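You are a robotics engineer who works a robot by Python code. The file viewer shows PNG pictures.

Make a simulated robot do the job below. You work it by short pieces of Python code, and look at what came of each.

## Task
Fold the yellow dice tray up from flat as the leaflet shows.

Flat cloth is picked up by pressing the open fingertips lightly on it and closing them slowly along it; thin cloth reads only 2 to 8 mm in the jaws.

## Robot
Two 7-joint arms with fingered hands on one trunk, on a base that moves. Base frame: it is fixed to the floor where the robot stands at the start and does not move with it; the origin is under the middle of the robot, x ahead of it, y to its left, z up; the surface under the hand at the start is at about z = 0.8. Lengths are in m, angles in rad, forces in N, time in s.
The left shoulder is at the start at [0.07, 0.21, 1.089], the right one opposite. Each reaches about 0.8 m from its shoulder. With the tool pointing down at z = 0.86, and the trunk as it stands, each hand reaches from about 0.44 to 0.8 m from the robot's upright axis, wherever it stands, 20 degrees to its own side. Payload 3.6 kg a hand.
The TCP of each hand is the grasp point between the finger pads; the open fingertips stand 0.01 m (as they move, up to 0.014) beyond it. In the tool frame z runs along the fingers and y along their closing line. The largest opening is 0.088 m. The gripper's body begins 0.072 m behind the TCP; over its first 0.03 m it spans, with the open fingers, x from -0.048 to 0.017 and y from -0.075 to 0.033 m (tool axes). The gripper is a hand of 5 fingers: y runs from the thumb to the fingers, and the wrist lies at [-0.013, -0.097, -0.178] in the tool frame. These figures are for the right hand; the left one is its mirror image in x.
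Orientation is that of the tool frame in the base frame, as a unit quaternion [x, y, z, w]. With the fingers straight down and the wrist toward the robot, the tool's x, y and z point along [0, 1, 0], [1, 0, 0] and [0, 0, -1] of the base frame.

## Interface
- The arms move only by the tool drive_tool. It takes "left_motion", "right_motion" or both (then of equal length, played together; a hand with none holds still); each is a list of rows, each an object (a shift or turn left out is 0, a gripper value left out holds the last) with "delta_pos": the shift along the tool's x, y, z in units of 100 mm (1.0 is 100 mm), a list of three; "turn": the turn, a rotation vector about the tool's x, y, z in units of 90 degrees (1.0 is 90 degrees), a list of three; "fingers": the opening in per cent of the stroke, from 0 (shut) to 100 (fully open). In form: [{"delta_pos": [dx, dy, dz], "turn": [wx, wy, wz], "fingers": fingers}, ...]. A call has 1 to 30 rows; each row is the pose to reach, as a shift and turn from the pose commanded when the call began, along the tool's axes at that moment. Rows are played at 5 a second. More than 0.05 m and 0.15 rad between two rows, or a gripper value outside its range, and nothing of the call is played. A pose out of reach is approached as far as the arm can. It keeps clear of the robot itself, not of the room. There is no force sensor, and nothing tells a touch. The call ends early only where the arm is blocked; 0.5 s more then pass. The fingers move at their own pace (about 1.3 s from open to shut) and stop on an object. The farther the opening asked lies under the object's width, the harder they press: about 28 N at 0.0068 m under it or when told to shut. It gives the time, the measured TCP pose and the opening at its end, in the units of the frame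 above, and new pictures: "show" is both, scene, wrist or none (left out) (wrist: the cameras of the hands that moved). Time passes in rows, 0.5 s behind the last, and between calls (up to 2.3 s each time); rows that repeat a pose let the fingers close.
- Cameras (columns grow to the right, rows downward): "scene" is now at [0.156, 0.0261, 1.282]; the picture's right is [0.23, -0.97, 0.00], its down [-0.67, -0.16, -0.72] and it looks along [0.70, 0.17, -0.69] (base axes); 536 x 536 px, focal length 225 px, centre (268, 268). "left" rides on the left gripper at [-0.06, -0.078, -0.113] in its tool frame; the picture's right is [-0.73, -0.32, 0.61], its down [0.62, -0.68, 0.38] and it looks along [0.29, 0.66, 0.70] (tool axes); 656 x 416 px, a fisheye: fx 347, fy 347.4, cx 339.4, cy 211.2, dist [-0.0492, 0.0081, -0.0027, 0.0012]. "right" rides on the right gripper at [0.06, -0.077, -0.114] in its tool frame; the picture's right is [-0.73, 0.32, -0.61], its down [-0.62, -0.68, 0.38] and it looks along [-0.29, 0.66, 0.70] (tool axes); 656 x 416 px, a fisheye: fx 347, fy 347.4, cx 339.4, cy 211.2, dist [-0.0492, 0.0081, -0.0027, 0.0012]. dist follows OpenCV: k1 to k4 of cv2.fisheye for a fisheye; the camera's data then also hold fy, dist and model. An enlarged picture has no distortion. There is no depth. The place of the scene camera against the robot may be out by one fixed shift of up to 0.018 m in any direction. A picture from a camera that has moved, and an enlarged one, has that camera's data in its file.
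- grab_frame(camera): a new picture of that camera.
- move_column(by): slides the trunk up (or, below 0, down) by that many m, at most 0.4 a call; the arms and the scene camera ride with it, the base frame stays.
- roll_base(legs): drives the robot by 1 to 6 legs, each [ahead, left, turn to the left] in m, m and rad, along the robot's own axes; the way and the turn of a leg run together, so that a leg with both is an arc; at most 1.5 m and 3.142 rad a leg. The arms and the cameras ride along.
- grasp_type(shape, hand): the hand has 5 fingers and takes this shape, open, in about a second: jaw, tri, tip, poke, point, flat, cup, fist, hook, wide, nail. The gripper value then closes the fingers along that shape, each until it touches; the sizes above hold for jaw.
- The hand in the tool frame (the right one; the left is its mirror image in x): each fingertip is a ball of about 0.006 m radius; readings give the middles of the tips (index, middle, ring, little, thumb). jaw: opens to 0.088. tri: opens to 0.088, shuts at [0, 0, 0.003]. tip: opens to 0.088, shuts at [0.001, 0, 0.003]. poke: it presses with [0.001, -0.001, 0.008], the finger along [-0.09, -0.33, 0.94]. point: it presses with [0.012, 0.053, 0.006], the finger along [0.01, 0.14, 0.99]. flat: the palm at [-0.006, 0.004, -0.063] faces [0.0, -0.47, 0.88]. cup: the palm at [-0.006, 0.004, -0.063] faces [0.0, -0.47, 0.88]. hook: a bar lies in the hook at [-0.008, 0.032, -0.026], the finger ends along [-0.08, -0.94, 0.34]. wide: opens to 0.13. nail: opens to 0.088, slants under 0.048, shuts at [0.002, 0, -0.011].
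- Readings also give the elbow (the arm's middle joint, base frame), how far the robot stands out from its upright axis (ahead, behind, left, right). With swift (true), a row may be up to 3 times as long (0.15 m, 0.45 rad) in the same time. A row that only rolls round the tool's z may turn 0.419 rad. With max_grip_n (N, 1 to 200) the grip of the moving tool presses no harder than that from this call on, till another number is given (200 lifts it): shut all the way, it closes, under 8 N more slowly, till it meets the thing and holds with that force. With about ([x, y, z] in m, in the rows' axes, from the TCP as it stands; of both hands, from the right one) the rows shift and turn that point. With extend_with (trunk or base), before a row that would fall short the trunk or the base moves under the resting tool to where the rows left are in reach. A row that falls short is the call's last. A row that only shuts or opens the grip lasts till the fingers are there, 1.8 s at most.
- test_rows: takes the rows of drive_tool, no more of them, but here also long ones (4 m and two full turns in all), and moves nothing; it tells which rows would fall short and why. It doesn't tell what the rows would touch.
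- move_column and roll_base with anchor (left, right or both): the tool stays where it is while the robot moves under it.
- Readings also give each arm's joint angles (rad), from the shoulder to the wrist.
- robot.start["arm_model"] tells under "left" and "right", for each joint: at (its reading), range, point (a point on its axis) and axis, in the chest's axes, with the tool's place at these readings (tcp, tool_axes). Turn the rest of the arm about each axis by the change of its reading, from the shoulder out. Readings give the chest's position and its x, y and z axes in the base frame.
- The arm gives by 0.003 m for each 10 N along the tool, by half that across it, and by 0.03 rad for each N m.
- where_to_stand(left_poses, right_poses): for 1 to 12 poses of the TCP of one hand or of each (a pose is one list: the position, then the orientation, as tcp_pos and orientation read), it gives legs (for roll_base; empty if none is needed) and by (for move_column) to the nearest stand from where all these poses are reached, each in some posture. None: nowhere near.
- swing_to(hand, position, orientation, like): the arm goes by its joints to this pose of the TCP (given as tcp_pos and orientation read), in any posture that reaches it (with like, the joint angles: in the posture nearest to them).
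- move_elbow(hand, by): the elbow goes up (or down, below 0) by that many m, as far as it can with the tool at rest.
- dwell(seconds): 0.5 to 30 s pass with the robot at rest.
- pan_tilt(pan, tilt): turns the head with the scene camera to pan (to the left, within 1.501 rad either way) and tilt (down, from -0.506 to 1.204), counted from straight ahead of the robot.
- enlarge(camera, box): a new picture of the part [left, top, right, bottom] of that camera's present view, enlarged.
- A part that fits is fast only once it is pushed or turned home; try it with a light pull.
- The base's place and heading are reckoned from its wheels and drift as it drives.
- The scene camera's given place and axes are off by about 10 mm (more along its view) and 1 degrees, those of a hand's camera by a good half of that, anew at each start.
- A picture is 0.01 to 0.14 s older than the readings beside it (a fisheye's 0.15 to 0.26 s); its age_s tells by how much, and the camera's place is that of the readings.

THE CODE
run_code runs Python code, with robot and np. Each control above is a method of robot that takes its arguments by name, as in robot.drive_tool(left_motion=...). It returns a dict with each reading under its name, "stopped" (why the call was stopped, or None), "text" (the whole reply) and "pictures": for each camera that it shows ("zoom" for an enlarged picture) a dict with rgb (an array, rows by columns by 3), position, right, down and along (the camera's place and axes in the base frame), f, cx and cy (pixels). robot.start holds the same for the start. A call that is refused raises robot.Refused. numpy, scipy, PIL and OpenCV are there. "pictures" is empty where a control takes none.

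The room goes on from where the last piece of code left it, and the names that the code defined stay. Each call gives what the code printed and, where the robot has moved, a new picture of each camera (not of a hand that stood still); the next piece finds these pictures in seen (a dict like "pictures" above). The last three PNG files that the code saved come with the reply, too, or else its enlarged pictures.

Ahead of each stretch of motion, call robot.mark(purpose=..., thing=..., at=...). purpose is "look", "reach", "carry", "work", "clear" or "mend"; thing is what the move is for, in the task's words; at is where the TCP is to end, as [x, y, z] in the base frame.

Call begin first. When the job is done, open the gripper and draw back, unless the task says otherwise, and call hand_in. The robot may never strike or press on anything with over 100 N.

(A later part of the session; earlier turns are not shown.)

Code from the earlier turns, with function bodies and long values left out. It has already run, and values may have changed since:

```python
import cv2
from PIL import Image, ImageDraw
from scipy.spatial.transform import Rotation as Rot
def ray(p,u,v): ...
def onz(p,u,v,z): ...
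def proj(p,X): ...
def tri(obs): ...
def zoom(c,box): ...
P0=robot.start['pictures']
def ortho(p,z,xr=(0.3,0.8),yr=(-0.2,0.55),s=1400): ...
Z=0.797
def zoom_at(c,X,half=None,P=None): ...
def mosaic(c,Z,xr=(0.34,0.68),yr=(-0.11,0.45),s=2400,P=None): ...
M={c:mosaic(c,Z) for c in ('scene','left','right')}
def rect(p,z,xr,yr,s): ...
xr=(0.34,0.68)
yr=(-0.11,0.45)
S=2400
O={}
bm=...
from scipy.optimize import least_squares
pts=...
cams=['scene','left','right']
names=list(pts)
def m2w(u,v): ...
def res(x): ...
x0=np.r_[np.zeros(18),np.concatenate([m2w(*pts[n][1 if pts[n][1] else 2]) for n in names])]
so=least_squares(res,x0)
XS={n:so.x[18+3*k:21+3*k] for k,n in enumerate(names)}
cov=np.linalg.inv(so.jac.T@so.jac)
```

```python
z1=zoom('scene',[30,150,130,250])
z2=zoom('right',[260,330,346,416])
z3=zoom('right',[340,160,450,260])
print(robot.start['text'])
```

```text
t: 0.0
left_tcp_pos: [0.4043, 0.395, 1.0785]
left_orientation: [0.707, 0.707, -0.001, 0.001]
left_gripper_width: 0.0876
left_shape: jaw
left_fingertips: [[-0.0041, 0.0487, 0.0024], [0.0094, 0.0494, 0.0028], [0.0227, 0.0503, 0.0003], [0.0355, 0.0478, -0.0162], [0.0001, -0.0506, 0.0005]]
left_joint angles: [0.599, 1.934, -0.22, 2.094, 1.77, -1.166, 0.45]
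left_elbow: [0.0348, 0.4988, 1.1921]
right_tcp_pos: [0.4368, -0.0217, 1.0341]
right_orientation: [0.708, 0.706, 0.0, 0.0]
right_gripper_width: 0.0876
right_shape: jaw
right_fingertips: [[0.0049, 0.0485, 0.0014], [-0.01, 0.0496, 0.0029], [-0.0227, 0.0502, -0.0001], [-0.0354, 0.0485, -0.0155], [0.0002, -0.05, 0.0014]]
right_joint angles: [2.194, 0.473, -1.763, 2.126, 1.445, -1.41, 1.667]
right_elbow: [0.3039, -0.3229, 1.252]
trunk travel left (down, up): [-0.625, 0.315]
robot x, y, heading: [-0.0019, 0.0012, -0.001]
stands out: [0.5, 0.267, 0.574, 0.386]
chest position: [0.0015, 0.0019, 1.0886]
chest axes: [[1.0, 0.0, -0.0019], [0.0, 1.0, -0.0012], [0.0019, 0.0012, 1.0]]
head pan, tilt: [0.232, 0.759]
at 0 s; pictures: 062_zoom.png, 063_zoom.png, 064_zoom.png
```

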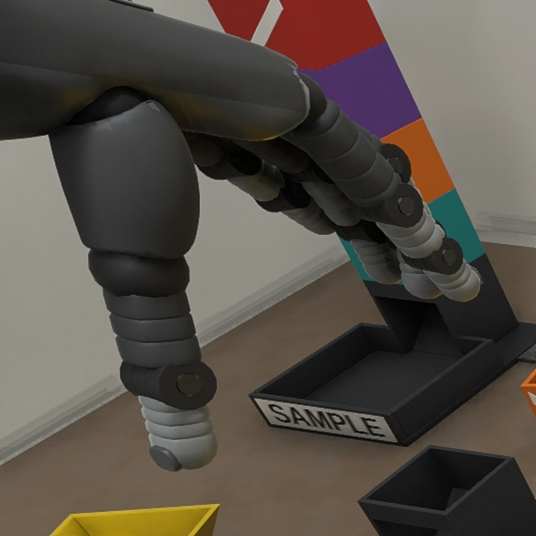

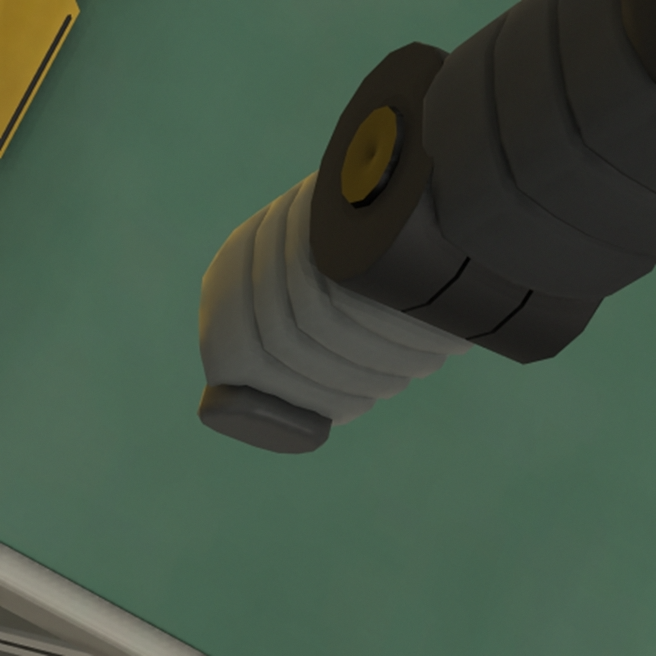

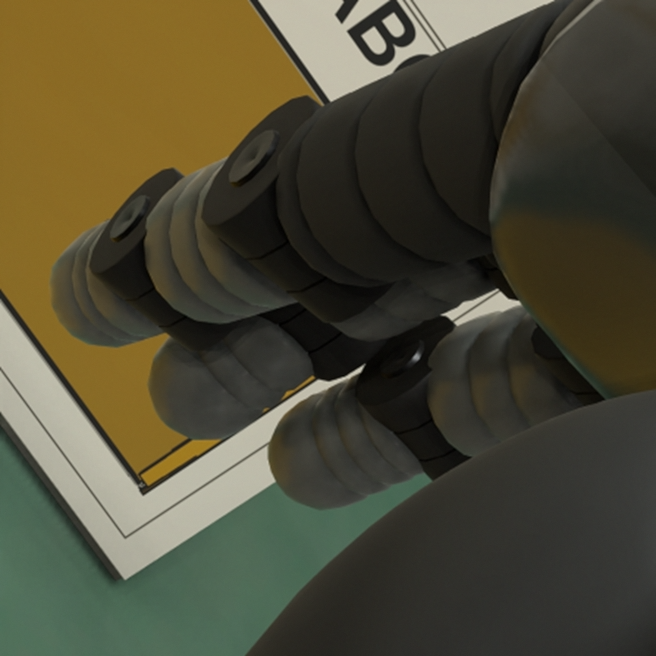

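```python
AM=robot.start['arm_model']
def fk(h,q,full=False):
    m=AM[h];R=np.eye(3);t=np.zeros(3);pts_=[]
    for i in range(7):
        a=np.array(m['axis'][i]);a=a/np.linalg.norm(a);p=np.array(m['point'][i])
        pts_.append(R@p+t)
        Ri=Rot.from_rotvec(a*(q[i]-m['at'][i])).as_matrix()
        t=R@(p-Ri@p)+t;R=R@Ri
    T=np.array(m['tool_axes']).T
    return (R@np.array(m['tcp'])+t,R@T,pts_) if full else (R@np.array(m['tcp'])+t,R@T)
R0=np.array([[0,1,0],[1,0,0],[0,0,-1.]]).T
def ori(yaw=0,tilt=0,roll=0):
    # yaw about base z (deg); tilt>0: fingers point towards tool +y (thumb lower); roll about tool y
    return Rot.from_euler('z',yaw,degrees=True).as_matrix()@R0@Rot.from_euler('x',-tilt,degrees=True).as_matrix()@Rot.from_euler('y',roll,degrees=True).as_matrix()
print(ori(0,20))
def ik(h,p,R,chest,q0=None,n=6):
    m=AM[h];lo,hi=np.array(m['range']).T;best=None
    rng=np.random.default_rng(0)
    for k in range(n):
        qi=np.array(q0 if q0 is not None else m['at'])+(rng.normal(0,0.4,7) if k else 0)
        qi=np.clip(qi,lo+.02,hi-.02)
        def f(q):
            a,B=fk(h,q)
            mar=np.minimum(q-lo,hi-q)
            return np.r_[(a+chest-p)*100,Rot.from_matrix(B@R.T).as_rotvec()*20,0.1*np.maximum(0,0.6-mar)]
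        s=least_squares(f,qi,bounds=(lo,hi),max_nfev=60)
        if best is None or s.cost<best.cost: best=s
        if q0 is not None: break
    q=best.x;e=np.linalg.norm(best.fun[:6])
    return q,e,np.minimum(q-lo,hi-q).min(),fk(h,q,True)[2][3]+chest
poses={'R near':('right',[0.37,0.0,0.80],ori(0,20)),'R far':('right',[0.62,0.0,0.80],ori(0,-15)),
'R end':('right',[0.49,-0.18,0.80],ori(90,20)),'R end in':('right',[0.49,-0.03,0.82],ori(90,0)),'R hold':('right',[0.49,0.0,0.80],ori(90,0)),
'L hold':('left',[0.49,0.12,0.80],ori(-90,0)),'L hold0':('left',[0.51,0.24,0.80],ori(-90,0)),'L end':('left',[0.49,0.29,0.80],ori(-90,20)),'L top':('left',[0.49,0.17,0.92],ori(-90,0))}
for ch in ([0,0,1.0886],[-0.1,0.05,1.0886],[-0.1,0.05,1.2],[0,0.05,1.2]):
    print('chest',ch)
    for k,(h,p,R) in poses.items():
        q,e,m,el=ik(h,np.array(p),R,np.array(ch),n=3)
        print('  ',k,'err %.3f margin %.2f'%(e,m),q.round(2),el.round(2))
```

```text
[[ 0.      0.9397  0.342 ]
 [ 1.      0.      0.    ]
 [ 0.      0.342  -0.9397]]
chest [0, 0, 1.0886]
   R near err 0.228 margin 0.00 [ 2.08 -0.4  -2.49  2.32  0.76 -1.41  2.99] [ 0.32 -0.08  1.2 ]
   R far err 0.000 margin 0.42 [ 1.62  0.07 -2.03  1.02  1.51 -0.99  1.05] [ 0.38 -0.21  1.09]
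   R end err 0.003 margin 0.51 [ 1.55  0.94 -2.05  1.5  -0.34  0.86  1.38] [ 0.27 -0.44  1.07]
   R end in err 0.000 margin 0.62 [ 1.63  0.56 -1.95  1.63  2.08 -0.7  -0.8 ] [ 0.34 -0.35  1.1 ]
   R hold err 0.000 margin 0.63 [ 1.45  0.5  -1.76  1.58  1.86 -0.78 -0.68] [ 0.35 -0.33  1.05]
   L hold err 0.000 margin 0.58 [ 1.5   0.8  -1.83  1.65  2.06 -0.83 -0.99] [0.3  0.41 1.07]
   L hold0 err 0.002 margin 0.37 [ 1.46  0.97 -1.76  1.46  2.2  -1.04 -1.34] [0.26 0.45 1.06]
   L end err 0.000 margin 0.14 [ 1.08  1.07 -1.34  1.26  2.45 -1.28 -1.7 ] [0.22 0.46 1.01]
   L top err 0.000 margin 0.41 [ 1.9   0.91 -2.    1.7   2.32 -1.   -1.06] [0.27 0.44 1.15]
chest [-0.1, 0.05, 1.0886]
   R near err 0.001 margin 0.00 [ 1.82  0.23 -2.4   2.18  0.39 -1.41  2.4 ] [ 0.27 -0.21  1.14]
   R far err 2.089 margin 0.16 [ 1.47 -0.17 -2.25  0.19  2.05 -0.92  0.39] [ 0.26 -0.09  1.04]
   R end err 0.001 margin 0.09 [ 1.43  0.61 -2.    0.7  -0.2   1.32  1.25] [ 0.23 -0.32  1.04]
   R end in err 0.000 margin 0.43 [ 1.54  0.44 -1.86  1.08  2.32 -0.98 -1.22] [ 0.26 -0.27  1.07]
   R hold err 0.000 margin 0.47 [ 1.5   0.36 -1.86  1.03  2.31 -0.95 -1.21] [ 0.26 -0.24  1.06]
   L hold err 0.000 margin 0.45 [ 1.5   0.41 -1.85  1.04  2.31 -0.97 -1.24] [0.26 0.36 1.06]
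   L hold0 err 0.000 margin 0.23 [ 1.46  0.53 -1.79  0.82  2.36 -1.18 -1.51] [0.24 0.39 1.05]
   L end err 0.002 margin 0.00 [ 1.28  0.63 -1.55  0.64  2.56 -1.41 -1.8 ] [0.22 0.42 1.01]
   L top err 0.000 margin 0.27 [ 1.74  0.55 -1.86  1.14  2.38 -1.15 -1.18] [0.24 0.4  1.13]
chest [-0.1, 0.05, 1.2]
   R near err 0.006 margin 0.11 [ 0.47  0.49 -1.24  1.9  -0.36 -1.3   1.36] [ 0.11 -0.28  0.95]
   R far err 4.186 margin 0.16 [ 1.27 -0.15 -2.09  0.19  1.78 -0.71  0.47] [ 0.25 -0.09  1.1 ]
   R end err 1.416 margin 0.00 [ 1.15  0.37 -2.03  0.2  -0.06  1.41  1.04] [ 0.23 -0.25  1.07]
   R end in err 0.000 margin 0.47 [ 1.29  0.32 -1.8   0.81  2.3  -0.94 -1.42] [ 0.25 -0.23  1.11]
   R hold err 0.000 margin 0.48 [ 1.24  0.22 -1.78  0.69  2.29 -0.94 -1.44] [ 0.26 -0.2   1.1 ]
   L hold err 0.000 margin 0.46 [ 1.24  0.27 -1.77  0.71  2.3  -0.95 -1.47] [0.25 0.31 1.1 ]
   L hold0 err 0.153 margin 0.12 [ 1.17  0.22 -1.36  0.2   2.05 -1.3  -1.82] [0.25 0.3  1.09]
   L end err 1.704 margin 0.00 [ 1.13  0.4  -1.81  0.22  2.86 -1.41 -2.09] [0.23 0.35 1.07]
   L top err 0.002 margin 0.35 [ 1.45  0.53 -1.71  1.07  2.2  -1.07 -1.26] [0.24 0.39 1.16]
chest [0, 0.05, 1.2]
   R near err 0.002 margin 0.27 [-0.2   0.31 -0.82  2.13 -0.72 -1.14  0.97] [ 0.03 -0.23  0.9 ]
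   R far err 0.000 margin 0.54 [ 1.36  0.14 -1.97  0.9   1.32 -0.86  0.98] [ 0.37 -0.18  1.12]
   R end err 0.000 margin 0.41 [ 1.24  0.84 -1.98  1.12 -0.24  1.    1.07] [ 0.28 -0.37  1.12]
   R end in err 0.000 margin 0.68 [ 1.34  0.62 -1.89  1.48  2.03 -0.67 -1.05] [ 0.32 -0.32  1.13]
   R hold err 0.000 margin 0.68 [ 1.3   0.53 -1.89  1.42  2.   -0.63 -1.02] [ 0.33 -0.29  1.12]
   L hold err 0.000 margin 0.60 [ 1.09  0.61 -1.57  1.43  1.77 -0.81 -0.99] [0.31 0.41 1.08]
   L hold0 err 0.000 margin 0.44 [ 1.05  0.78 -1.46  1.29  1.95 -0.97 -1.34] [0.28 0.45 1.08]
   L end err 0.000 margin 0.25 [ 0.87  0.86 -1.28  1.09  2.39 -1.16 -1.84] [0.24 0.47 1.06]
   L top err 0.001 margin 0.57 [ 1.52  0.81 -1.82  1.66  2.06 -0.84 -0.98] [0.3  0.46 1.18]
at 0 s; pictures: none, as the robot has not moved
```

```python
def Rb(ax,deg): return Rot.from_euler(ax,deg,degrees=True).as_matrix()
cx,cy=0.495,0.07
poses={'Rn':('right',[cx-0.125,cy-0.05,0.795],Rb('y',-20)@ori(25)),'Rf':('right',[cx+0.13,cy-0.06,0.805],ori(0,-15)),
'Re':('right',[cx,cy-0.24,0.805],ori(90,15)),'Rt':('right',[cx,cy-0.11,0.92],ori(90,0)),'Rear':('right',[cx-0.12,cy-0.19,0.84],ori(45,0)),
'Lh0':('left',[0.51,0.24,0.80],ori(-80,0)),'Le':('left',[cx,cy+0.24,0.805],ori(-90,15)),'Lear':('left',[cx-0.12,cy+0.19,0.84],ori(-45,0))}
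qn={'right':np.array([1.3,0.5,-1.8,1.5,1.5,-0.8,0]),'left':np.array([1.1,0.6,-1.6,1.4,1.8,-0.8,-0.8])}
for ch in ([0,0,1.2],[0,0.07,1.2],[-0.03,0.07,1.2],[-0.03,0.07,1.15],[0,0.07,1.26],[0,0,1.26]):
    s=''
    for k,(h,p,R) in poses.items():
        q,e,m,el=ik(h,np.array(p),R,np.array(ch),q0=qn[h])
        s+=' %s %.2f/%.2f'%(k,e,m)
    print(ch,s)
```

```text
[0, 0, 1.2]  Rn 0.00/0.20 Rf 0.00/0.33 Re 0.00/0.49 Rt 0.00/0.60 Rear 0.00/0.25 Lh0 0.00/0.60 Le 0.00/0.14 Lear 0.00/0.35
[0, 0.07, 1.2]  Rn 0.00/0.28 Rf 0.00/0.55 Re 0.00/0.34 Rt 0.00/0.58 Rear 0.00/0.27 Lh0 0.00/0.62 Le 0.00/0.33 Lear 0.00/0.27
[-0.03, 0.07, 1.2]  Rn 0.00/0.31 Rf 0.00/0.42 Re 0.00/0.25 Rt 0.00/0.56 Rear 0.00/0.37 Lh0 0.00/0.60 Le 0.00/0.24 Lear 0.00/0.37
[-0.03, 0.07, 1.15]  Rn 0.00/0.17 Rf 0.00/0.50 Re 0.00/0.27 Rt 0.00/0.29 Rear 0.00/0.27 Lh0 0.00/0.59 Le 0.00/0.26 Lear 0.00/0.27
[0, 0.07, 1.26]  Rn 0.00/0.46 Rf 0.00/0.46 Re 0.00/0.29 Rt 0.00/0.62 Rear 0.00/0.42 Lh0 0.00/0.67 Le 0.00/0.29 Lear 0.00/0.43
[0, 0, 1.26]  Rn 0.00/0.27 Rf 0.58/0.15 Re 0.00/0.46 Rt 0.00/0.64 Rear 0.00/0.41 Lh0 0.00/0.61 Le 0.00/0.07 Lear 0.00/0.50
at 0 s; pictures: none, as the robot has not moved
```

```python
robot.mark(purpose='reach',thing='yellow dice tray blank',at=[0.40,0.02,0.90])
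r=robot.roll_base(legs=[[0,0.07,0]]);print(r['stopped'])
r=robot.move_column(by=0.15);print(r['stopped'])
r=robot.grasp_type(shape='nail',hand='right')
print(r['text']);last=r
```

```text
None
None
t: 5.1
left_tcp_pos: [0.4056, 0.4648, 1.2282]
left_orientation: [0.707, 0.707, -0.001, 0.001]
left_gripper_width: 0.0876
left_shape: jaw
left_fingertips: [[-0.0041, 0.0487, 0.0024], [0.0094, 0.0494, 0.0028], [0.0227, 0.0503, 0.0003], [0.0355, 0.0478, -0.0162], [0.0001, -0.0506, 0.0005]]
left_joint angles: [0.597, 1.932, -0.218, 2.094, 1.77, -1.166, 0.452]
left_elbow: [0.0351, 0.5704, 1.3382]
right_tcp_pos: [0.4361, 0.047, 1.1839]
right_orientation: [0.708, 0.706, -0.001, 0.0]
right_gripper_width: 0.088
right_shape: nail
right_fingertips: [[-0.0003, 0.0495, 0.0026], [-0.0082, -0.0022, -0.0358], [-0.0212, -0.0045, -0.0433], [-0.0309, -0.0076, -0.0459], [0.0002, -0.05, 0.0014]]
right_joint angles: [2.192, 0.475, -1.761, 2.129, 1.443, -1.412, 1.669]
right_elbow: [0.3031, -0.2548, 1.404]
trunk travel left (down, up): [-0.775, 0.165]
robot x, y, heading: [-0.0005, 0.0708, -0.001]
stands out: [0.493, 0.267, 0.574, 0.386]
chest position: [0.0017, 0.0715, 1.2393]
chest axes: [[1.0, -0.0008, -0.0018], [0.0008, 1.0, -0.0012], [0.0018, 0.0012, 1.0]]
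head pan, tilt: [0.232, 0.759]
at 5 s; pictures: scene, right, left
```

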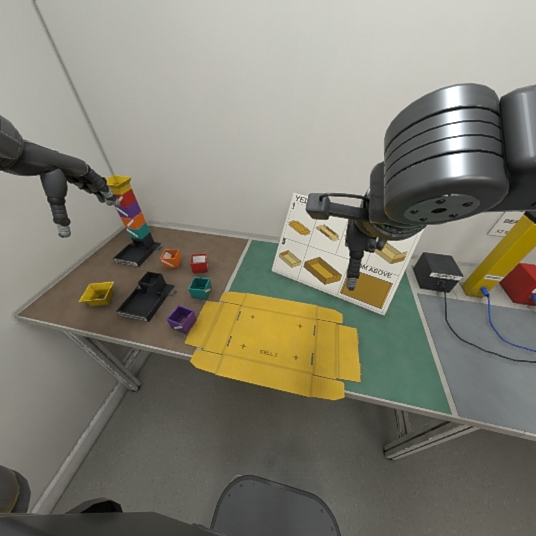

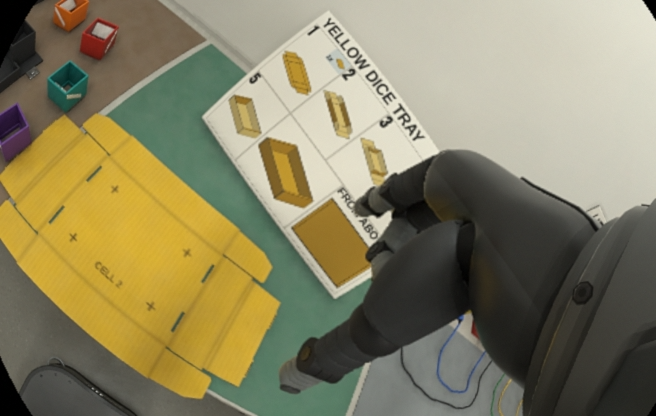

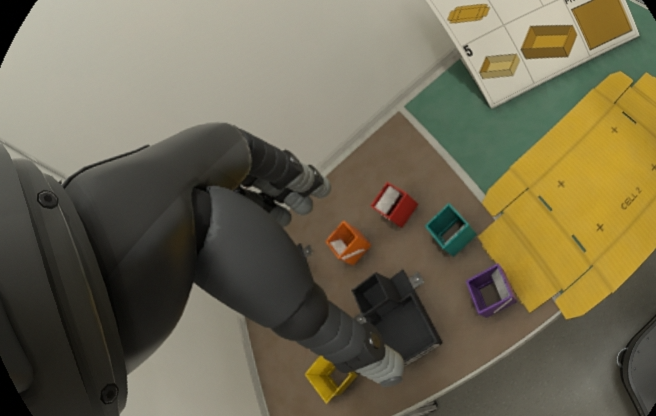

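```python
from scipy.spatial.transform import Slerp
from scipy.ndimage import gaussian_filter1d
P1=dict(seen)
CMD={'left':[np.array(last['left_tcp_pos']),R0.copy(),100.],'right':[np.array(last['right_tcp_pos']),R0.copy(),100.]}
def dense(h,wps,start=None,rnd=0.0):
    W=[start or CMD[h]]+[list(w) for w in wps]
    for i in range(1,len(W)):
        W[i][0]=np.array(W[i][0],float)
        if len(W[i])<2: W[i].append(None)
        if len(W[i])<3: W[i].append(None)
        if W[i][1] is None: W[i][1]=W[i-1][1]
        if W[i][2] is None: W[i][2]=W[i-1][2]
    d=[max(np.linalg.norm(W[i+1][0]-W[i][0]),Rot.from_matrix(W[i+1][1]@W[i][1].T).magnitude()*0.33,abs(W[i+1][2]-W[i][2])*0.0004,1e-6) for i in range(len(W)-1)]
    s=np.r_[0,np.cumsum(d)];n=max(int(s[-1]/0.0005),20);ss=np.linspace(0,s[-1],n)
    Pp=np.stack([np.interp(ss,s,[w[0][k] for w in W]) for k in range(3)],1)
    F=np.interp(ss,s,[w[2] for w in W]);sl=Slerp(s,Rot.from_matrix([w[1] for w in W]))
    if rnd>0:
        sg=rnd/(s[-1]/n);k=min(int(4*sg)+1,n-1)
        E=np.r_[2*Pp[0]-Pp[k:0:-1],Pp,2*Pp[-1]-Pp[-2:-k-2:-1]]
        Pp=gaussian_filter1d(E,sg,axis=0,mode='nearest')[k:k+n]
    return ss,Pp,sl,F
def prof(n,ramp=2):
    v=np.ones(n)
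    for i in range(min(ramp,n//2)):
        v[i]=v[-1-i]=(i+1)/(ramp+1)
    return np.cumsum(v)/v.sum()
def nrows(L,step,ramp=2): return max(int(np.ceil(L/step))+ramp,2)
def path(h,wps,step=0.04,n=None,rnd=0.0,ramp=2,start=None):
    ss,Pp,sl,F=dense(h,wps,start,rnd)
    n=n or nrows(ss[-1],step,ramp)
    out=[]
    for u in prof(n,ramp):
        s=min(u*ss[-1],ss[-1])
        out.append([np.array([np.interp(s,ss,Pp[:,k]) for k in range(3)]),sl(s).as_matrix(),float(np.interp(s,ss,F))])
    return out
def torows(h,ps):
    p0,Rr,_=CMD[h]
    return [{'delta_pos':[float(x) for x in Rr.T@(p-p0)*10],'turn':[float(x) for x in Rot.from_matrix(Rr.T@R).as_rotvec()/(np.pi/2)],'fingers':float(np.clip(f,0,100))} for p,R,f in ps]
def pad(a,b):
    if a and b:
        n=max(len(a),len(b));a=a+[a[-1]]*(n-len(a));b=b+[b[-1]]*(n-len(b))
    return a,b
def test(L=None,R=None):
    L,R=pad(L,R);kw={}
    if L: kw['left_motion']=torows('left',L)
    if R: kw['right_motion']=torows('right',R)
    t=robot.test_rows(**kw);print(t['text']);return t
def meas(h,r=None):
    r=r or last
    return np.array(r[h+'_tcp_pos']),Rot.from_quat(r[h+'_orientation']).as_matrix()
def tips(h,r=None):
    r=r or last;p,R=meas(h,r);return p+np.array(r[h+'_fingertips'])@R.T
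def status(hs=('left','right')):
    for h in hs:
        p,R=meas(h)
        print(h,'pos',p,'err mm',((p-CMD[h][0])*1000).round(1),'rot deg',np.degrees(Rot.from_matrix(R@CMD[h][1].T).as_rotvec()).round(1),'w',last[h+'_gripper_width'],'q',last[h+'_joint angles'])
        print('   tips tool',last[h+'_fingertips'][0],last[h+'_fingertips'][1],last[h+'_fingertips'][4],'world idx',tips(h)[0],'th',tips(h)[4])
def go(L=None,R=None,quiet=False,**kw):
    global last
    L,R=pad(L,R);n=len(L or R)
    k=int(np.ceil(n/30));m=int(np.ceil(n/k))
    for i in range(0,n,m):
        a={}
        if L: a['left_motion']=torows('left',L[i:i+m])
        if R: a['right_motion']=torows('right',R[i:i+m])
        last=robot.drive_tool(**a,**kw)
        if L: CMD['left']=list(L[i:i+m][-1])
        if R: CMD['right']=list(R[i:i+m][-1])
        if last['stopped']:
            print('STOPPED',last['stopped']);print(last['text']);break
    if not quiet: status([h for h,x in (('left',L),('right',R)) if x])
    return last
RN=Rb('y',-20)@ori(20)
Lp=path('left',[([0.497,0.245,0.87],ori(-90),55)],n=17)
Rp=path('right',[([0.385,0.0,0.92],RN,50)],n=17)
test(Lp,Rp)
```

```text
right hand would fall short: row 15, 16, 17 (row 15: joint 3, 6 at its end (1 is at the shoulder); short by 0.016 m and 0.035 rad; another posture of the arm reaches the last pose; with extend_with the robot looks for a place from which the rows are in reach)
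left fingertips at the last pose, as now bent (base frame): [[0.489, 0.196, 0.869], [0.503, 0.195, 0.868], [0.517, 0.195, 0.871], [0.53, 0.197, 0.886], [0.494, 0.295, 0.869]]
right fingertips at the last pose, as now bent (base frame): [[0.428, 0.016, 0.935], [0.371, -0.009, 0.955], [0.37, -0.022, 0.962], [0.372, -0.032, 0.966], [0.34, -0.017, 0.904]]
at 5 s; pictures: scene
```

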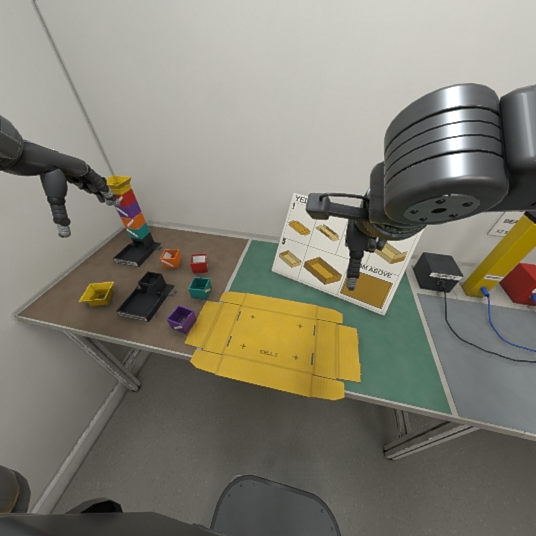

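```python
def t1(h,wps):
    ps=[[np.array(w[0],float),w[1],50] for w in wps]
    t=robot.test_rows(**{h+'_motion':torows(h,ps)});return t['text'].split('\n')[0]
for yaw in (0,20,45,60,80):
  for tl in (10,20):
    R=Rb('y',-tl)@ori(yaw)
    print(yaw,tl,t1('right',[([0.42,0.0,0.95],ori(yaw)),([0.37,0.0,0.88],R),([0.35,0.0,0.795],R),([0.45,0.0,0.84],ori(yaw))])[:200])
```

```text
0 10 right hand would fall short: row 2, 3 (row 2: joint 3, 6 at its end (1 is at the shoulder); short by 0.015 m and 0.035 rad; another posture of the arm reaches the last pose; with extend_with the robot
0 20 right hand would fall short: row 2, 3, 4 (row 2: joint 3, 6 at its end (1 is at the shoulder); short by 0.039 m and 0.175 rad; another posture of the arm reaches the last pose; with extend_with the ro
20 10 every row is in reach
20 20 every row is in reach
45 10 every row is in reach
45 20 every row is in reach
60 10 every row is in reach
60 20 every row is in reach
80 10 every row is in reach
80 20 right hand would fall short: row 4 (row 4: joint 3 at its end (1 is at the shoulder); short by 0.011 m and 0.035 rad; another posture of the arm reaches the last pose; with extend_with the robot looks
at 5 s; pictures: scene
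```

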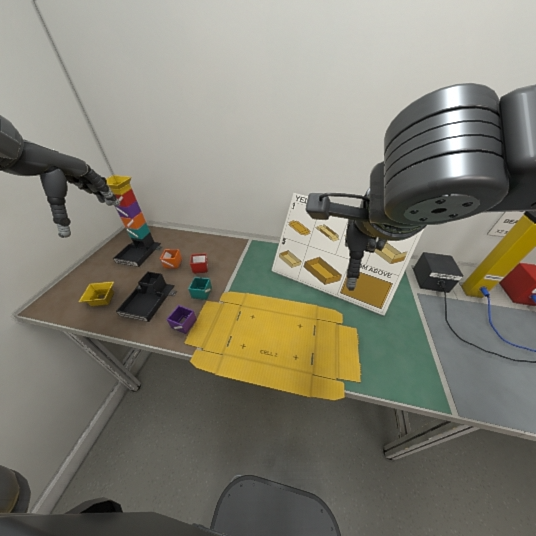

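```python
RN=Rb('y',-18)@ori(35)
Lp=path('left',[([0.497,0.245,0.86],ori(-90),55)],n=18)
Rp=path('right',[([0.42,0.01,1.0],Rb('y',-4)@ori(25),70),([0.375,0.0,0.875],RN,50)],n=18,rnd=0.03)
t=test(Lp,Rp)
if 'short' not in t['text']:
    robot.mark(purpose='reach',thing='floor and near long wall of the blank',at=[0.497,0.245,0.86])
    go(Lp,Rp);print(last['text'])
```

```text
every row is in reach
left fingertips at the last pose, as now bent (base frame): [[0.489, 0.196, 0.859], [0.503, 0.195, 0.858], [0.517, 0.195, 0.861], [0.53, 0.197, 0.876], [0.494, 0.295, 0.859]]
right fingertips at the last pose, as now bent (base frame): [[0.413, 0.028, 0.886], [0.365, -0.009, 0.911], [0.367, -0.021, 0.919], [0.371, -0.03, 0.923], [0.335, -0.029, 0.862]]
left pos [0.4944 0.2441 0.8618] err mm [-2.6 -0.9  1.8] rot deg [-0.   0.1 -0.1] w 0.049 q [0.714, 0.73, -0.887, 1.468, 1.557, -1.232, -1.154]
   tips tool [-0.0049, 0.0296, 0.0034] [0.0095, 0.0309, 0.0035] [-0.0001, -0.0312, 0.0031] world idx [0.4894 0.2145 0.8584] th [0.4944 0.2753 0.8587]
right pos [ 0.3745 -0.0017  0.8763] err mm [-0.5 -1.7  1.3] rot deg [ 0.1  0.3 -0.3] w 0.0441 q [1.248, 0.738, -2.173, 2.332, -0.202, -1.203, 1.532]
   tips tool [-0.0002, 0.0283, -0.0111] [-0.0068, -0.0029, -0.0396] [0.0002, -0.0273, -0.0108] world idx [0.3934 0.0142 0.894 ] th [ 0.3497 -0.017   0.8798]
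t: 10.0
left_tcp_pos: [0.4944, 0.2441, 0.8618]
left_orientation: [1.0, -0.001, -0.001, 0.0]
left_gripper_width: 0.049
left_shape: jaw
left_fingertips: [[-0.0049, 0.0296, 0.0034], [0.0095, 0.0309, 0.0035], [0.0237, 0.0304, -0.0002], [0.0358, 0.0323, -0.0095], [-0.0001, -0.0312, 0.0031]]
left_joint angles: [0.714, 0.73, -0.887, 1.468, 1.557, -1.232, -1.154]
left_elbow: [0.2434, 0.4661, 1.0675]
right_tcp_pos: [0.3745, -0.0017, 0.8763]
right_orientation: [0.459, 0.875, 0.071, 0.136]
right_gripper_width: 0.0441
right_shape: nail
right_fingertips: [[-0.0002, 0.0283, -0.0111], [-0.0068, -0.0029, -0.0396], [-0.0206, -0.0057, -0.0455], [-0.0298, -0.0072, -0.0529], [0.0002, -0.0273, -0.0108]]
right_joint angles: [1.248, 0.738, -2.173, 2.332, -0.202, -1.203, 1.532]
right_elbow: [0.2987, -0.3269, 1.1454]
left joints allow a turn about the tool's z of: [1.396, -1.745]
right joints allow a turn about the tool's z of: [0.175, -1.047]
trunk travel left (down, up): [-0.775, 0.165]
robot x, y, heading: [-0.0005, 0.0708, -0.001]
stands out: [0.556, 0.267, 0.476, 0.473]
chest position: [0.0032, 0.0701, 1.2404]
chest axes: [[1.0, -0.0009, -0.0026], [0.0009, 1.0, -0.0003], [0.0026, 0.0003, 1.0]]
head pan, tilt: [0.232, 0.759]
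at 10 s; pictures: scene, right, left
```

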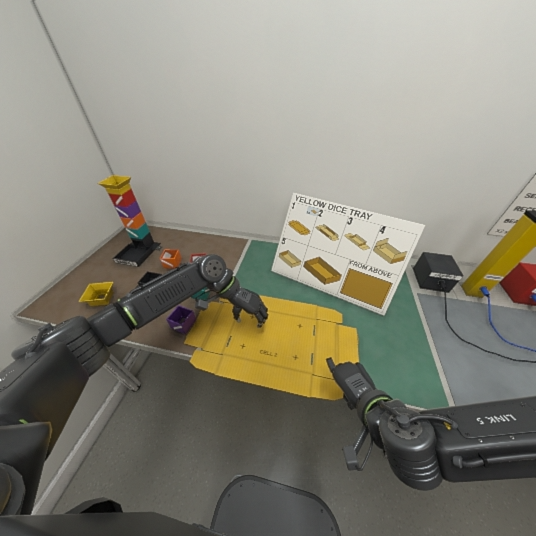

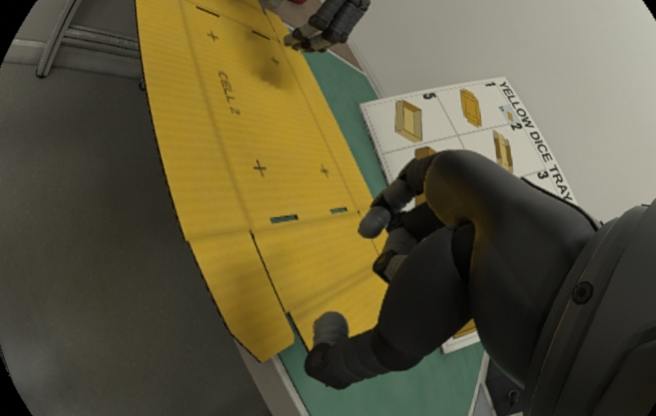

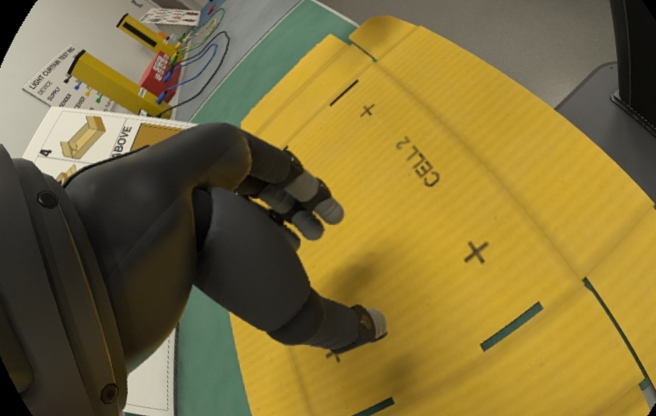

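```python
P2=dict(seen);last2=last
C0=np.mean([XS[n] for n in ('cFL','cFR','cNL','cNR')],0)
src=np.array([pts[n][0] for n in names],'f4');dst=np.array([XS[n][:2]-C0[:2] for n in names])
SR=2400
def b2px(b): return np.array([(0.30-b[1])*SR,(0.18-b[0])*SR])
Hh,_=cv2.findHomography(src,np.array([b2px(b) for b in dst],'f4'))
REF=cv2.warpPerspective(O['scene'],Hh,(int(0.6*SR),int(0.36*SR)))
FE={n:XS[n][:2]-C0[:2] for n in ('cFL','cFR','cNL','cNR','FWl','FWr','NWl','NWr','eFL','eFR','eNL','eNR','LIf','LIn','RIf','RIn')}
FE.update({'sFL':np.array([0.0472,0.1248]),'sFR':np.array([0.0472,-0.1248]),'sNL':np.array([-0.0472,0.1248]),'sNR':np.array([-0.0472,-0.1248]),'txt':np.array([-0.058,0.0])})
def projv(p,X):
    Pn=X-p['position'];c=np.stack([Pn@p['right'],Pn@p['down'],Pn@p['along']],-1)
    if p.get('model')=='fisheye':
        r=np.hypot(c[...,0],c[...,1]);th=np.arctan2(r,c[...,2]);k=p['dist']
        td=th*(1+k[0]*th**2+k[1]*th**4+k[2]*th**6+k[3]*th**8)
        return p['cx']+p['f']*td*c[...,0]/r,p['cy']+p['fy']*td*c[...,1]/r
    return p['cx']+p['f']*c[...,0]/c[...,2],p['cy']+p['f']*c[...,1]/c[...,2]
def b2w(B,b):
    c,s=np.cos(B[3]),np.sin(B[3]);b=np.asarray(b,float)
    return np.stack([B[0]+c*b[...,0]-s*b[...,1],B[1]+s*b[...,0]+c*b[...,1],B[2]+(b[...,2] if b.shape[-1]>2 else 0*b[...,0])],-1)
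def match(p,B,n,srch=0.018,pc=None,thr=0.75):
    b=FE[n];hw=0.024 if n[0] in 'st' else 0.013
    k=int((hw+srch)*SR);g=np.arange(-k,k+1)/SR
    bb=np.stack(np.meshgrid(b[0]-g,b[1]-g,indexing='ij'),-1)
    u,v=projv(pc or p,b2w(B,bb));h,w=p['rgb'].shape[:2]
    if not(5<u[k,k]<w-5 and 5<v[k,k]<h-5): return None
    im=cv2.remap(np.ascontiguousarray(p['rgb']),u.astype('f4'),v.astype('f4'),cv2.INTER_CUBIC)
    kk=int(hw*SR);T=cv2.getRectSubPix(REF,(2*kk+1,2*kk+1),tuple(float(x) for x in b2px(b)))
    f=lambda a:cv2.GaussianBlur(a[...,0].astype('f4')-0.5*a[...,2],(0,0),1.5)
    Cc=cv2.matchTemplate(f(im),f(T),cv2.TM_CCOEFF_NORMED);i,j=np.unravel_index(Cc.argmax(),Cc.shape)
    if Cc[i,j]<thr or i in(0,len(Cc)-1) or j in(0,len(Cc)-1): return None
    di=(Cc[i-1,j]-Cc[i+1,j])/(2*(Cc[i-1,j]-2*Cc[i,j]+Cc[i+1,j]));dj=(Cc[i,j-1]-Cc[i,j+1])/(2*(Cc[i,j-1]-2*Cc[i,j]+Cc[i,j+1]))
    bm=b-np.array([i+di-(k-kk),j+dj-(k-kk)])/SR
    uu,vv=projv(pc or p,b2w(B,bm))
    return ray(p,float(uu),float(vv))[1],float(Cc[i,j])
B0=np.r_[C0[:2],0.794,0.0]
OBS=[]  # (set, cam, picture, feature, dir)
def collect(tag,c,p,B,**kw):
    got=[]
    for n in FE:
        m=match(p,B,n,**kw)
        if m: OBS.append((tag,c,p,n,m[0]));got.append(n)
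    print(tag,c,got)
for tag,PP in ((0,P0),(1,P1),(2,P2)):
    for c in cams: collect(tag,c,PP[c],B0,srch=0.022)
def axes(p): return np.array([p['right'],p['down'],p['along']]).T
def fitall(OBS,Bsets):
    keys=sorted({(o[0],o[1]) for o in OBS});nb=max(Bsets.values())+1
    def f(x):
        r=[];cal=x[:18].reshape(3,6);sc=x[18];z=x[19];Bs=x[20:20+3*nb].reshape(nb,3);nz=x[20+3*nb:].reshape(-1,6)
        for ci in range(3): r+=list(cal[ci,:3]/(0.012 if ci==0 else 0.004))+list(cal[ci,3:]/(0.012 if ci==0 else 0.007))
        r+=list((nz[:,:3]/0.0007).ravel())+list((nz[:,3:]/0.0015).ravel())
        r+=list((Bs[0]-Bs[1])/[0.003,0.003,0.005])
        for tag,c,p,n,d in OBS:
            A=axes(p);ci=cams.index(c);k=keys.index((tag,c));b=Bs[Bsets[tag]]
            o=p['position']+A@cal[ci,:3]+nz[k,:3];dd=d+np.cross(A@cal[ci,3:]+nz[k,3:],d)
            X=b2w([b[0],b[1],z,b[2]],FE[n]*sc)-o;X/=np.linalg.norm(X)
            r+=list((X-dd/np.linalg.norm(dd))/0.0015)
        return np.array(r)
    x0=np.r_[np.zeros(18),1,0.794,np.tile([C0[0],C0[1],0],nb),np.zeros(6*len(keys))]
    s=least_squares(f,x0,loss='soft_l1',x_scale='jac');sd=np.sqrt(np.diag(np.linalg.inv(s.jac.T@s.jac)))
    print('cost',s.cost,len(OBS));print(s.x[:18].reshape(3,6));print('scale,z',s.x[18:20],sd[18:20]);print(s.x[20:20+3*nb].reshape(nb,3),sd[23:26])
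    return s
sol=fitall(OBS,{0:0,1:1,2:1})
```

```text
Traceback (most recent call last):
  File "code16", line 44, in <module>
    for c in cams: collect(tag,c,PP[c],B0,srch=0.022)
                   ~~~~~~~^^^^^^^^^^^^^^^^^^^^^^^^^^^
  File "code16", line 40, in collect
    m=match(p,B,n,**kw)
  File "code16", line 29, in match
    Cc=cv2.matchTemplate(f(im),f(T),cv2.TM_CCOEFF_NORMED);i,j=np.unravel_index(Cc.argmax(),Cc.shape)
cv2.error: OpenCV(4.12.0) /io/opencv/modules/imgproc/src/templmatch.cpp:1168: error: (-215:Assertion failed) (depth == CV_8U || depth == CV_32F) && type == _templ.type() && _img.dims() <= 2 in function 'matchTemplate'
at 10 s; pictures: none, as the robot has not moved
```

```python
z1=zoom('right',[280,290,400,410])
z2=zoom('right',[340,160,450,270])
z3=zoom('scene',[305,335,395,425])
```

```text
at 10 s; pictures: 085_zoom.png, 086_zoom.png, 087_zoom.png
```

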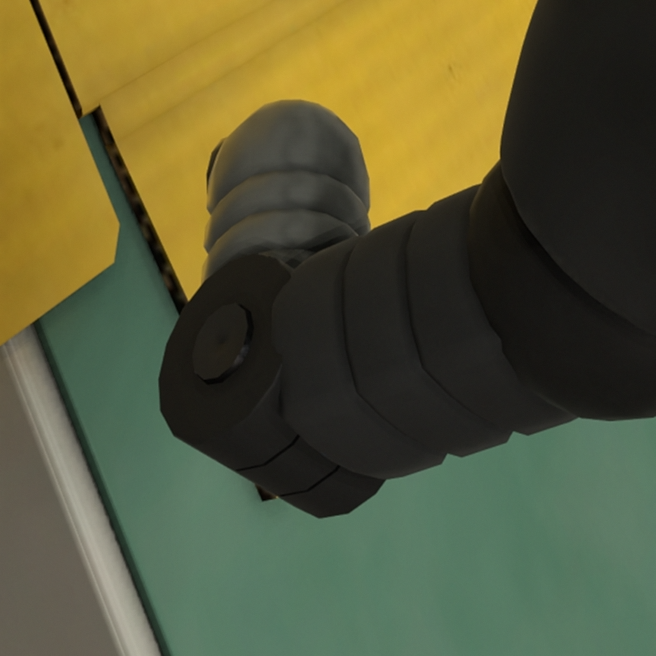

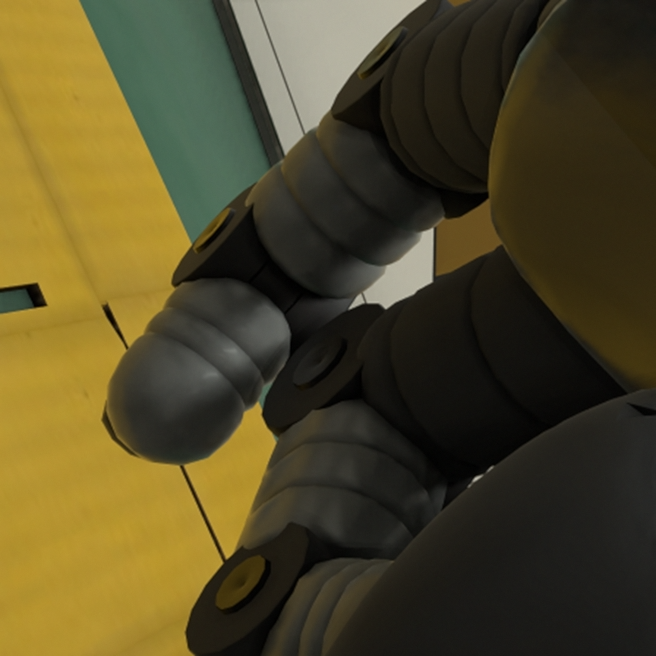

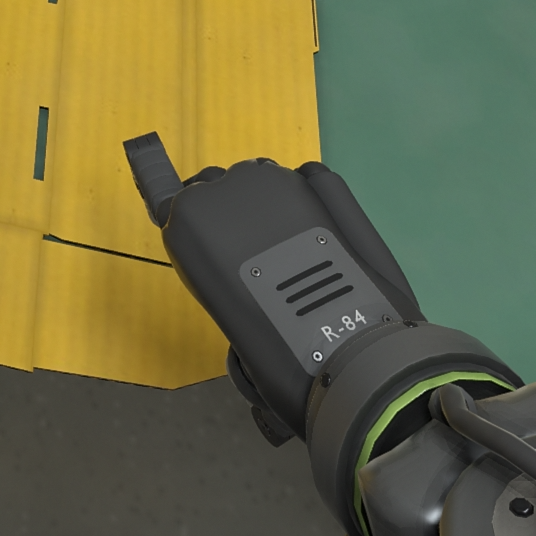

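```python
def match(p,B,n,srch=0.018,pc=None,thr=0.75):
    b=FE[n];hw=0.024 if n[0] in 'st' else 0.013
    k=int((hw+srch)*SR);g=np.arange(-k,k+1)/SR
    bb=np.stack(np.meshgrid(b[0]-g,b[1]-g,indexing='ij'),-1)
    u,v=projv(pc or p,b2w(B,bb));h,w=p['rgb'].shape[:2]
    if not(5<u[k,k]<w-5 and 5<v[k,k]<h-5): return None
    im=cv2.remap(np.ascontiguousarray(p['rgb']),u.astype('f4'),v.astype('f4'),cv2.INTER_CUBIC)
    kk=int(hw*SR);T=cv2.getRectSubPix(REF,(2*kk+1,2*kk+1),tuple(float(x) for x in b2px(b)))
    f=lambda a:cv2.GaussianBlur((a[...,0].astype('f4')-0.5*a[...,2]).astype('f4'),(0,0),2.0)
    Cc=cv2.matchTemplate(f(im),f(T),cv2.TM_CCOEFF_NORMED);i,j=np.unravel_index(Cc.argmax(),Cc.shape)
    if Cc[i,j]<thr or i in(0,len(Cc)-1) or j in(0,len(Cc)-1): return None
    di=(Cc[i-1,j]-Cc[i+1,j])/(2*(Cc[i-1,j]-2*Cc[i,j]+Cc[i+1,j]));dj=(Cc[i,j-1]-Cc[i,j+1])/(2*(Cc[i,j-1]-2*Cc[i,j]+Cc[i,j+1]))
    bm=b-np.array([i+di-(k-kk),j+dj-(k-kk)])/SR
    uu,vv=projv(pc or p,b2w(B,bm))
    return ray(p,float(uu),float(vv))[1],float(Cc[i,j])
OBS=[]
for tag,PP in ((0,P0),(1,P1),(2,P2)):
    for c in cams: collect(tag,c,PP[c],B0,srch=0.022)
def axes(p): return np.array([p['right'],p['down'],p['along']]).T
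def fitall(OBS,Bsets):
    keys=sorted({(o[0],o[1]) for o in OBS});nb=max(Bsets.values())+1
    def f(x):
        r=[];cal=x[:18].reshape(3,6);sc=x[18];z=x[19];Bs=x[20:20+3*nb].reshape(nb,3);nz=x[20+3*nb:].reshape(-1,6)
        for ci in range(3): r+=list(cal[ci,:3]/(0.012 if ci==0 else 0.004))+list(cal[ci,3:]/(0.012 if ci==0 else 0.007))
        r+=list((nz[:,:3]/0.0007).ravel())+list((nz[:,3:]/0.0015).ravel())
        r+=list((Bs[0]-Bs[1])/[0.003,0.003,0.005])
        for tag,c,p,n,d in OBS:
            A=axes(p);ci=cams.index(c);k=keys.index((tag,c));b=Bs[Bsets[tag]]
            o=p['position']+A@cal[ci,:3]+nz[k,:3];dd=d+np.cross(A@cal[ci,3:]+nz[k,3:],d)
            X=b2w([b[0],b[1],z,b[2]],FE[n]*sc)-o;X/=np.linalg.norm(X)
            r+=list((X-dd/np.linalg.norm(dd))/0.0015)
        return np.array(r)
    x0=np.r_[np.zeros(18),1,0.794,np.tile([C0[0],C0[1],0],nb),np.zeros(6*len(keys))]
    s=least_squares(f,x0,x_scale='jac',max_nfev=6)
    s=least_squares(f,s.x,loss='cauchy',x_scale='jac',max_nfev=25);sd=np.sqrt(np.diag(np.linalg.inv(s.jac.T@s.jac)))
    print('cost',s.cost,len(OBS));print(s.x[:18].reshape(3,6));print('scale,z',s.x[18:20],sd[18:20]);print(s.x[20:20+3*nb].reshape(nb,3),sd[23:26])
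    e=np.linalg.norm(s.fun[-3*len(OBS):].reshape(-1,3),axis=1);print('outliers',[(o[0],o[1],o[3],round(x,1)) for o,x in zip(OBS,e) if x>2.5])
    return s
sol=fitall(OBS,{0:0,1:1,2:1})
```

```text
0 scene ['cFL', 'cFR', 'cNL', 'cNR', 'FWl', 'FWr', 'NWl', 'NWr', 'eFL', 'eFR', 'eNL', 'eNR', 'LIf', 'LIn', 'RIf', 'RIn', 'sFL', 'sFR', 'sNL', 'sNR', 'txt']
0 left ['cFL', 'cFR', 'cNL', 'cNR', 'FWl', 'FWr', 'NWl', 'eFL', 'eFR', 'eNL', 'LIf', 'LIn', 'RIf', 'sFL', 'sFR', 'sNL', 'txt']
0 right ['cFL', 'cFR', 'cNL', 'cNR', 'FWl', 'FWr', 'NWr', 'eFL', 'eFR', 'eNR', 'LIf', 'RIf', 'RIn', 'sFL', 'sFR', 'sNL', 'sNR', 'txt']
1 scene ['cFL', 'cFR', 'cNL', 'cNR', 'FWl', 'FWr', 'NWl', 'NWr', 'eFL', 'eFR', 'eNL', 'eNR', 'LIf', 'LIn', 'RIf', 'RIn', 'sFL', 'sFR', 'sNL', 'sNR', 'txt']
1 left ['cFL', 'cFR', 'cNL', 'FWl', 'FWr', 'NWl', 'eFL', 'eFR', 'eNL', 'LIf', 'LIn', 'RIf', 'sFL', 'sFR', 'sNL', 'txt']
1 right ['cFL', 'cFR', 'cNL', 'cNR', 'FWl', 'FWr', 'NWl', 'NWr', 'eFL', 'eFR', 'eNR', 'LIf', 'RIf', 'RIn', 'sFL', 'sFR', 'sNL', 'sNR', 'txt']
2 scene ['cFR', 'cNL', 'cNR', 'FWr', 'NWl', 'NWr', 'eFR', 'eNL', 'eNR', 'LIf', 'LIn', 'RIf', 'sFR', 'sNL', 'sNR', 'txt']
2 left ['cNL', 'cNR', 'NWr', 'eNR', 'RIf', 'RIn', 'sNL', 'sNR', 'txt']
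2 right ['cFL', 'cFR', 'cNL', 'cNR', 'FWl', 'NWr', 'eFL', 'eFR', 'eNR', 'RIf', 'RIn', 'sFL', 'sFR', 'sNR', 'txt']
cost 50.39332316531311 152
[[-0.02    0.0096  0.0109  0.0008  0.0128  0.0048]
 [ 0.001   0.0058 -0.0014  0.0055 -0.0016 -0.0001]
 [-0.0001 -0.0025 -0.0106  0.0012 -0.003  -0.0092]]
scale,z [0.9751 0.8035] [0.0026 0.0031]
[[ 0.4999  0.1756 -0.0001]
 [ 0.4996  0.1756 -0.0012]] [0.001  0.0012 0.0046]
outliers [(0, 'right', 'sNL', np.float64(12.9)), (2, 'scene', 'eNR', np.float64(3.0)), (2, 'scene', 'LIf', np.float64(11.4)), (2, 'right', 'FWl', np.float64(18.3)), (2, 'right', 'eFR', np.float64(18.3)), (2, 'right', 'RIf', np.float64(22.9)), (2, 'right', 'RIn', np.float64(74.9))]
at 10 s; pictures: none, as the robot has not moved
```

```python
CAL={c:sol.x[6*i:6*i+6].copy() for i,c in enumerate(cams)}
SC=sol.x[18]
def cal(p,c):
    q=dict(p);A=axes(p);R=Rot.from_rotvec(A@CAL[c][3:]).as_matrix()
    q['position']=p['position']+A@CAL[c][:3]
    for k in ('right','down','along'): q[k]=R@p[k]
    return q
def cz(c,box): return cal(zoom(c,box),c)
def drawtips(p,h,im=None):
    im=im or Image.fromarray(p['rgb']);d=ImageDraw.Draw(im)
    for X in tips(h):
        u,v=proj(p,X);dist=np.linalg.norm(X-p['position']);rr=np.linalg.norm(proj(p,X+0.006*np.array(p['right']))-[u,v])
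        d.ellipse([u-rr,v-rr,u+rr,v+rr],outline='red');d.ellipse([u-1,v-1,u+1,v+1],fill='red')
    return im
a=drawtips(cz('right',[270,170,470,400]),'right');b=drawtips(cz('left',[250,160,430,370]),'left')
im=Image.new('RGB',(1312,656));im.paste(a,(0,0));im.paste(b,(656,0));im.save('t.png')
ortho(cz('scene',[150,230,450,450]),0.80,xr=(0.3,0.85),yr=(-0.35,0.55),s=1400).save('o1.png')
for n in XS: print(n,((XS[n][:2]-C0[:2])*SC).round(4),end='; ')
```

```text
cFL [0.0515 0.0769]; cFR [ 0.0517 -0.0766]; cNL [-0.0517  0.0767]; cNR [-0.0515 -0.077 ]; FWl [0.1439 0.1253]; FWr [ 0.1444 -0.1251]; NWl [-0.1445  0.1252]; NWr [-0.144  -0.1258]; eFL [0.1263 0.2073]; eFR [ 0.1279 -0.2069]; eNL [-0.1269  0.2066]; eNR [-0.1259 -0.2075]; LIf [0.0803 0.249 ]; LIn [-0.081   0.2489]; RIf [ 0.0817 -0.2488]; RIn [-0.0799 -0.2495]; LEf [0.0871 0.1867]; LEn [-0.0882  0.1866]; REf [ 0.0885 -0.1868]; REn [-0.0874 -0.1874]; s1 [0.0632 0.1239]; s2 [ 0.0636 -0.1237]; s3 [-0.0638  0.1236]; s4 [-0.0634 -0.1242];
at 10 s; pictures: t.png, o1.png
```

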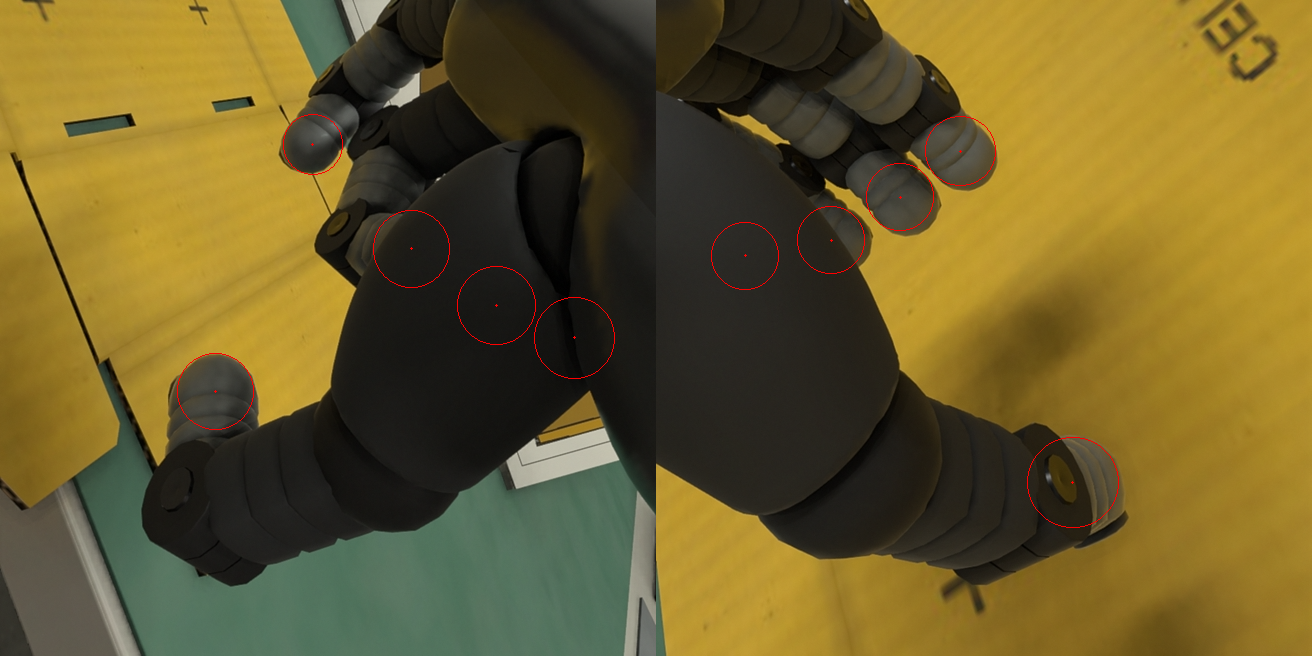

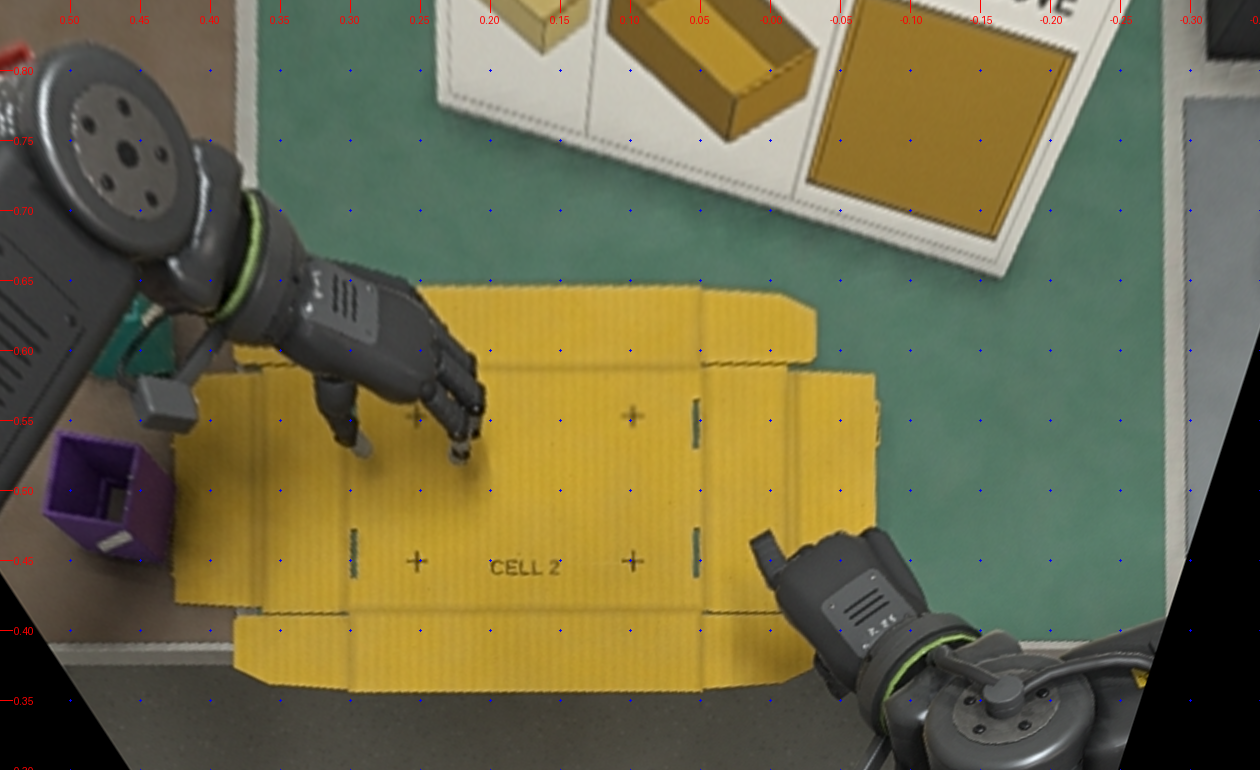

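```python
for h in CMD: CMD[h][0]=meas(h)[0].copy()
robot.mark(purpose='reach',thing='floor of the blank',at=[0.492,0.245,0.809])
Lp=path('left',[([0.492,0.245,0.8095],)],n=7,ramp=3)
go(Lp);print(last['left_fingertips'])
```

```text
left pos [0.4924 0.2459 0.8121] err mm [0.4 0.9 2.6] rot deg [-0.1 -0.  -0.2] w 0.0491 q [0.656, 0.679, -0.897, 1.353, 1.541, -1.171, -1.265]
   tips tool [-0.0046, 0.0299, 0.0027] [0.0091, 0.0298, 0.0028] [-0.0001, -0.0312, 0.0031] world idx [0.4877 0.216  0.8095] th [0.4924 0.2771 0.8089]
[[-0.0046, 0.0299, 0.0027], [0.0091, 0.0298, 0.0028], [0.0237, 0.0304, -0.0002], [0.0358, 0.0323, -0.0095], [-0.0001, -0.0312, 0.0031]]
at 12 s; pictures: scene, left
```

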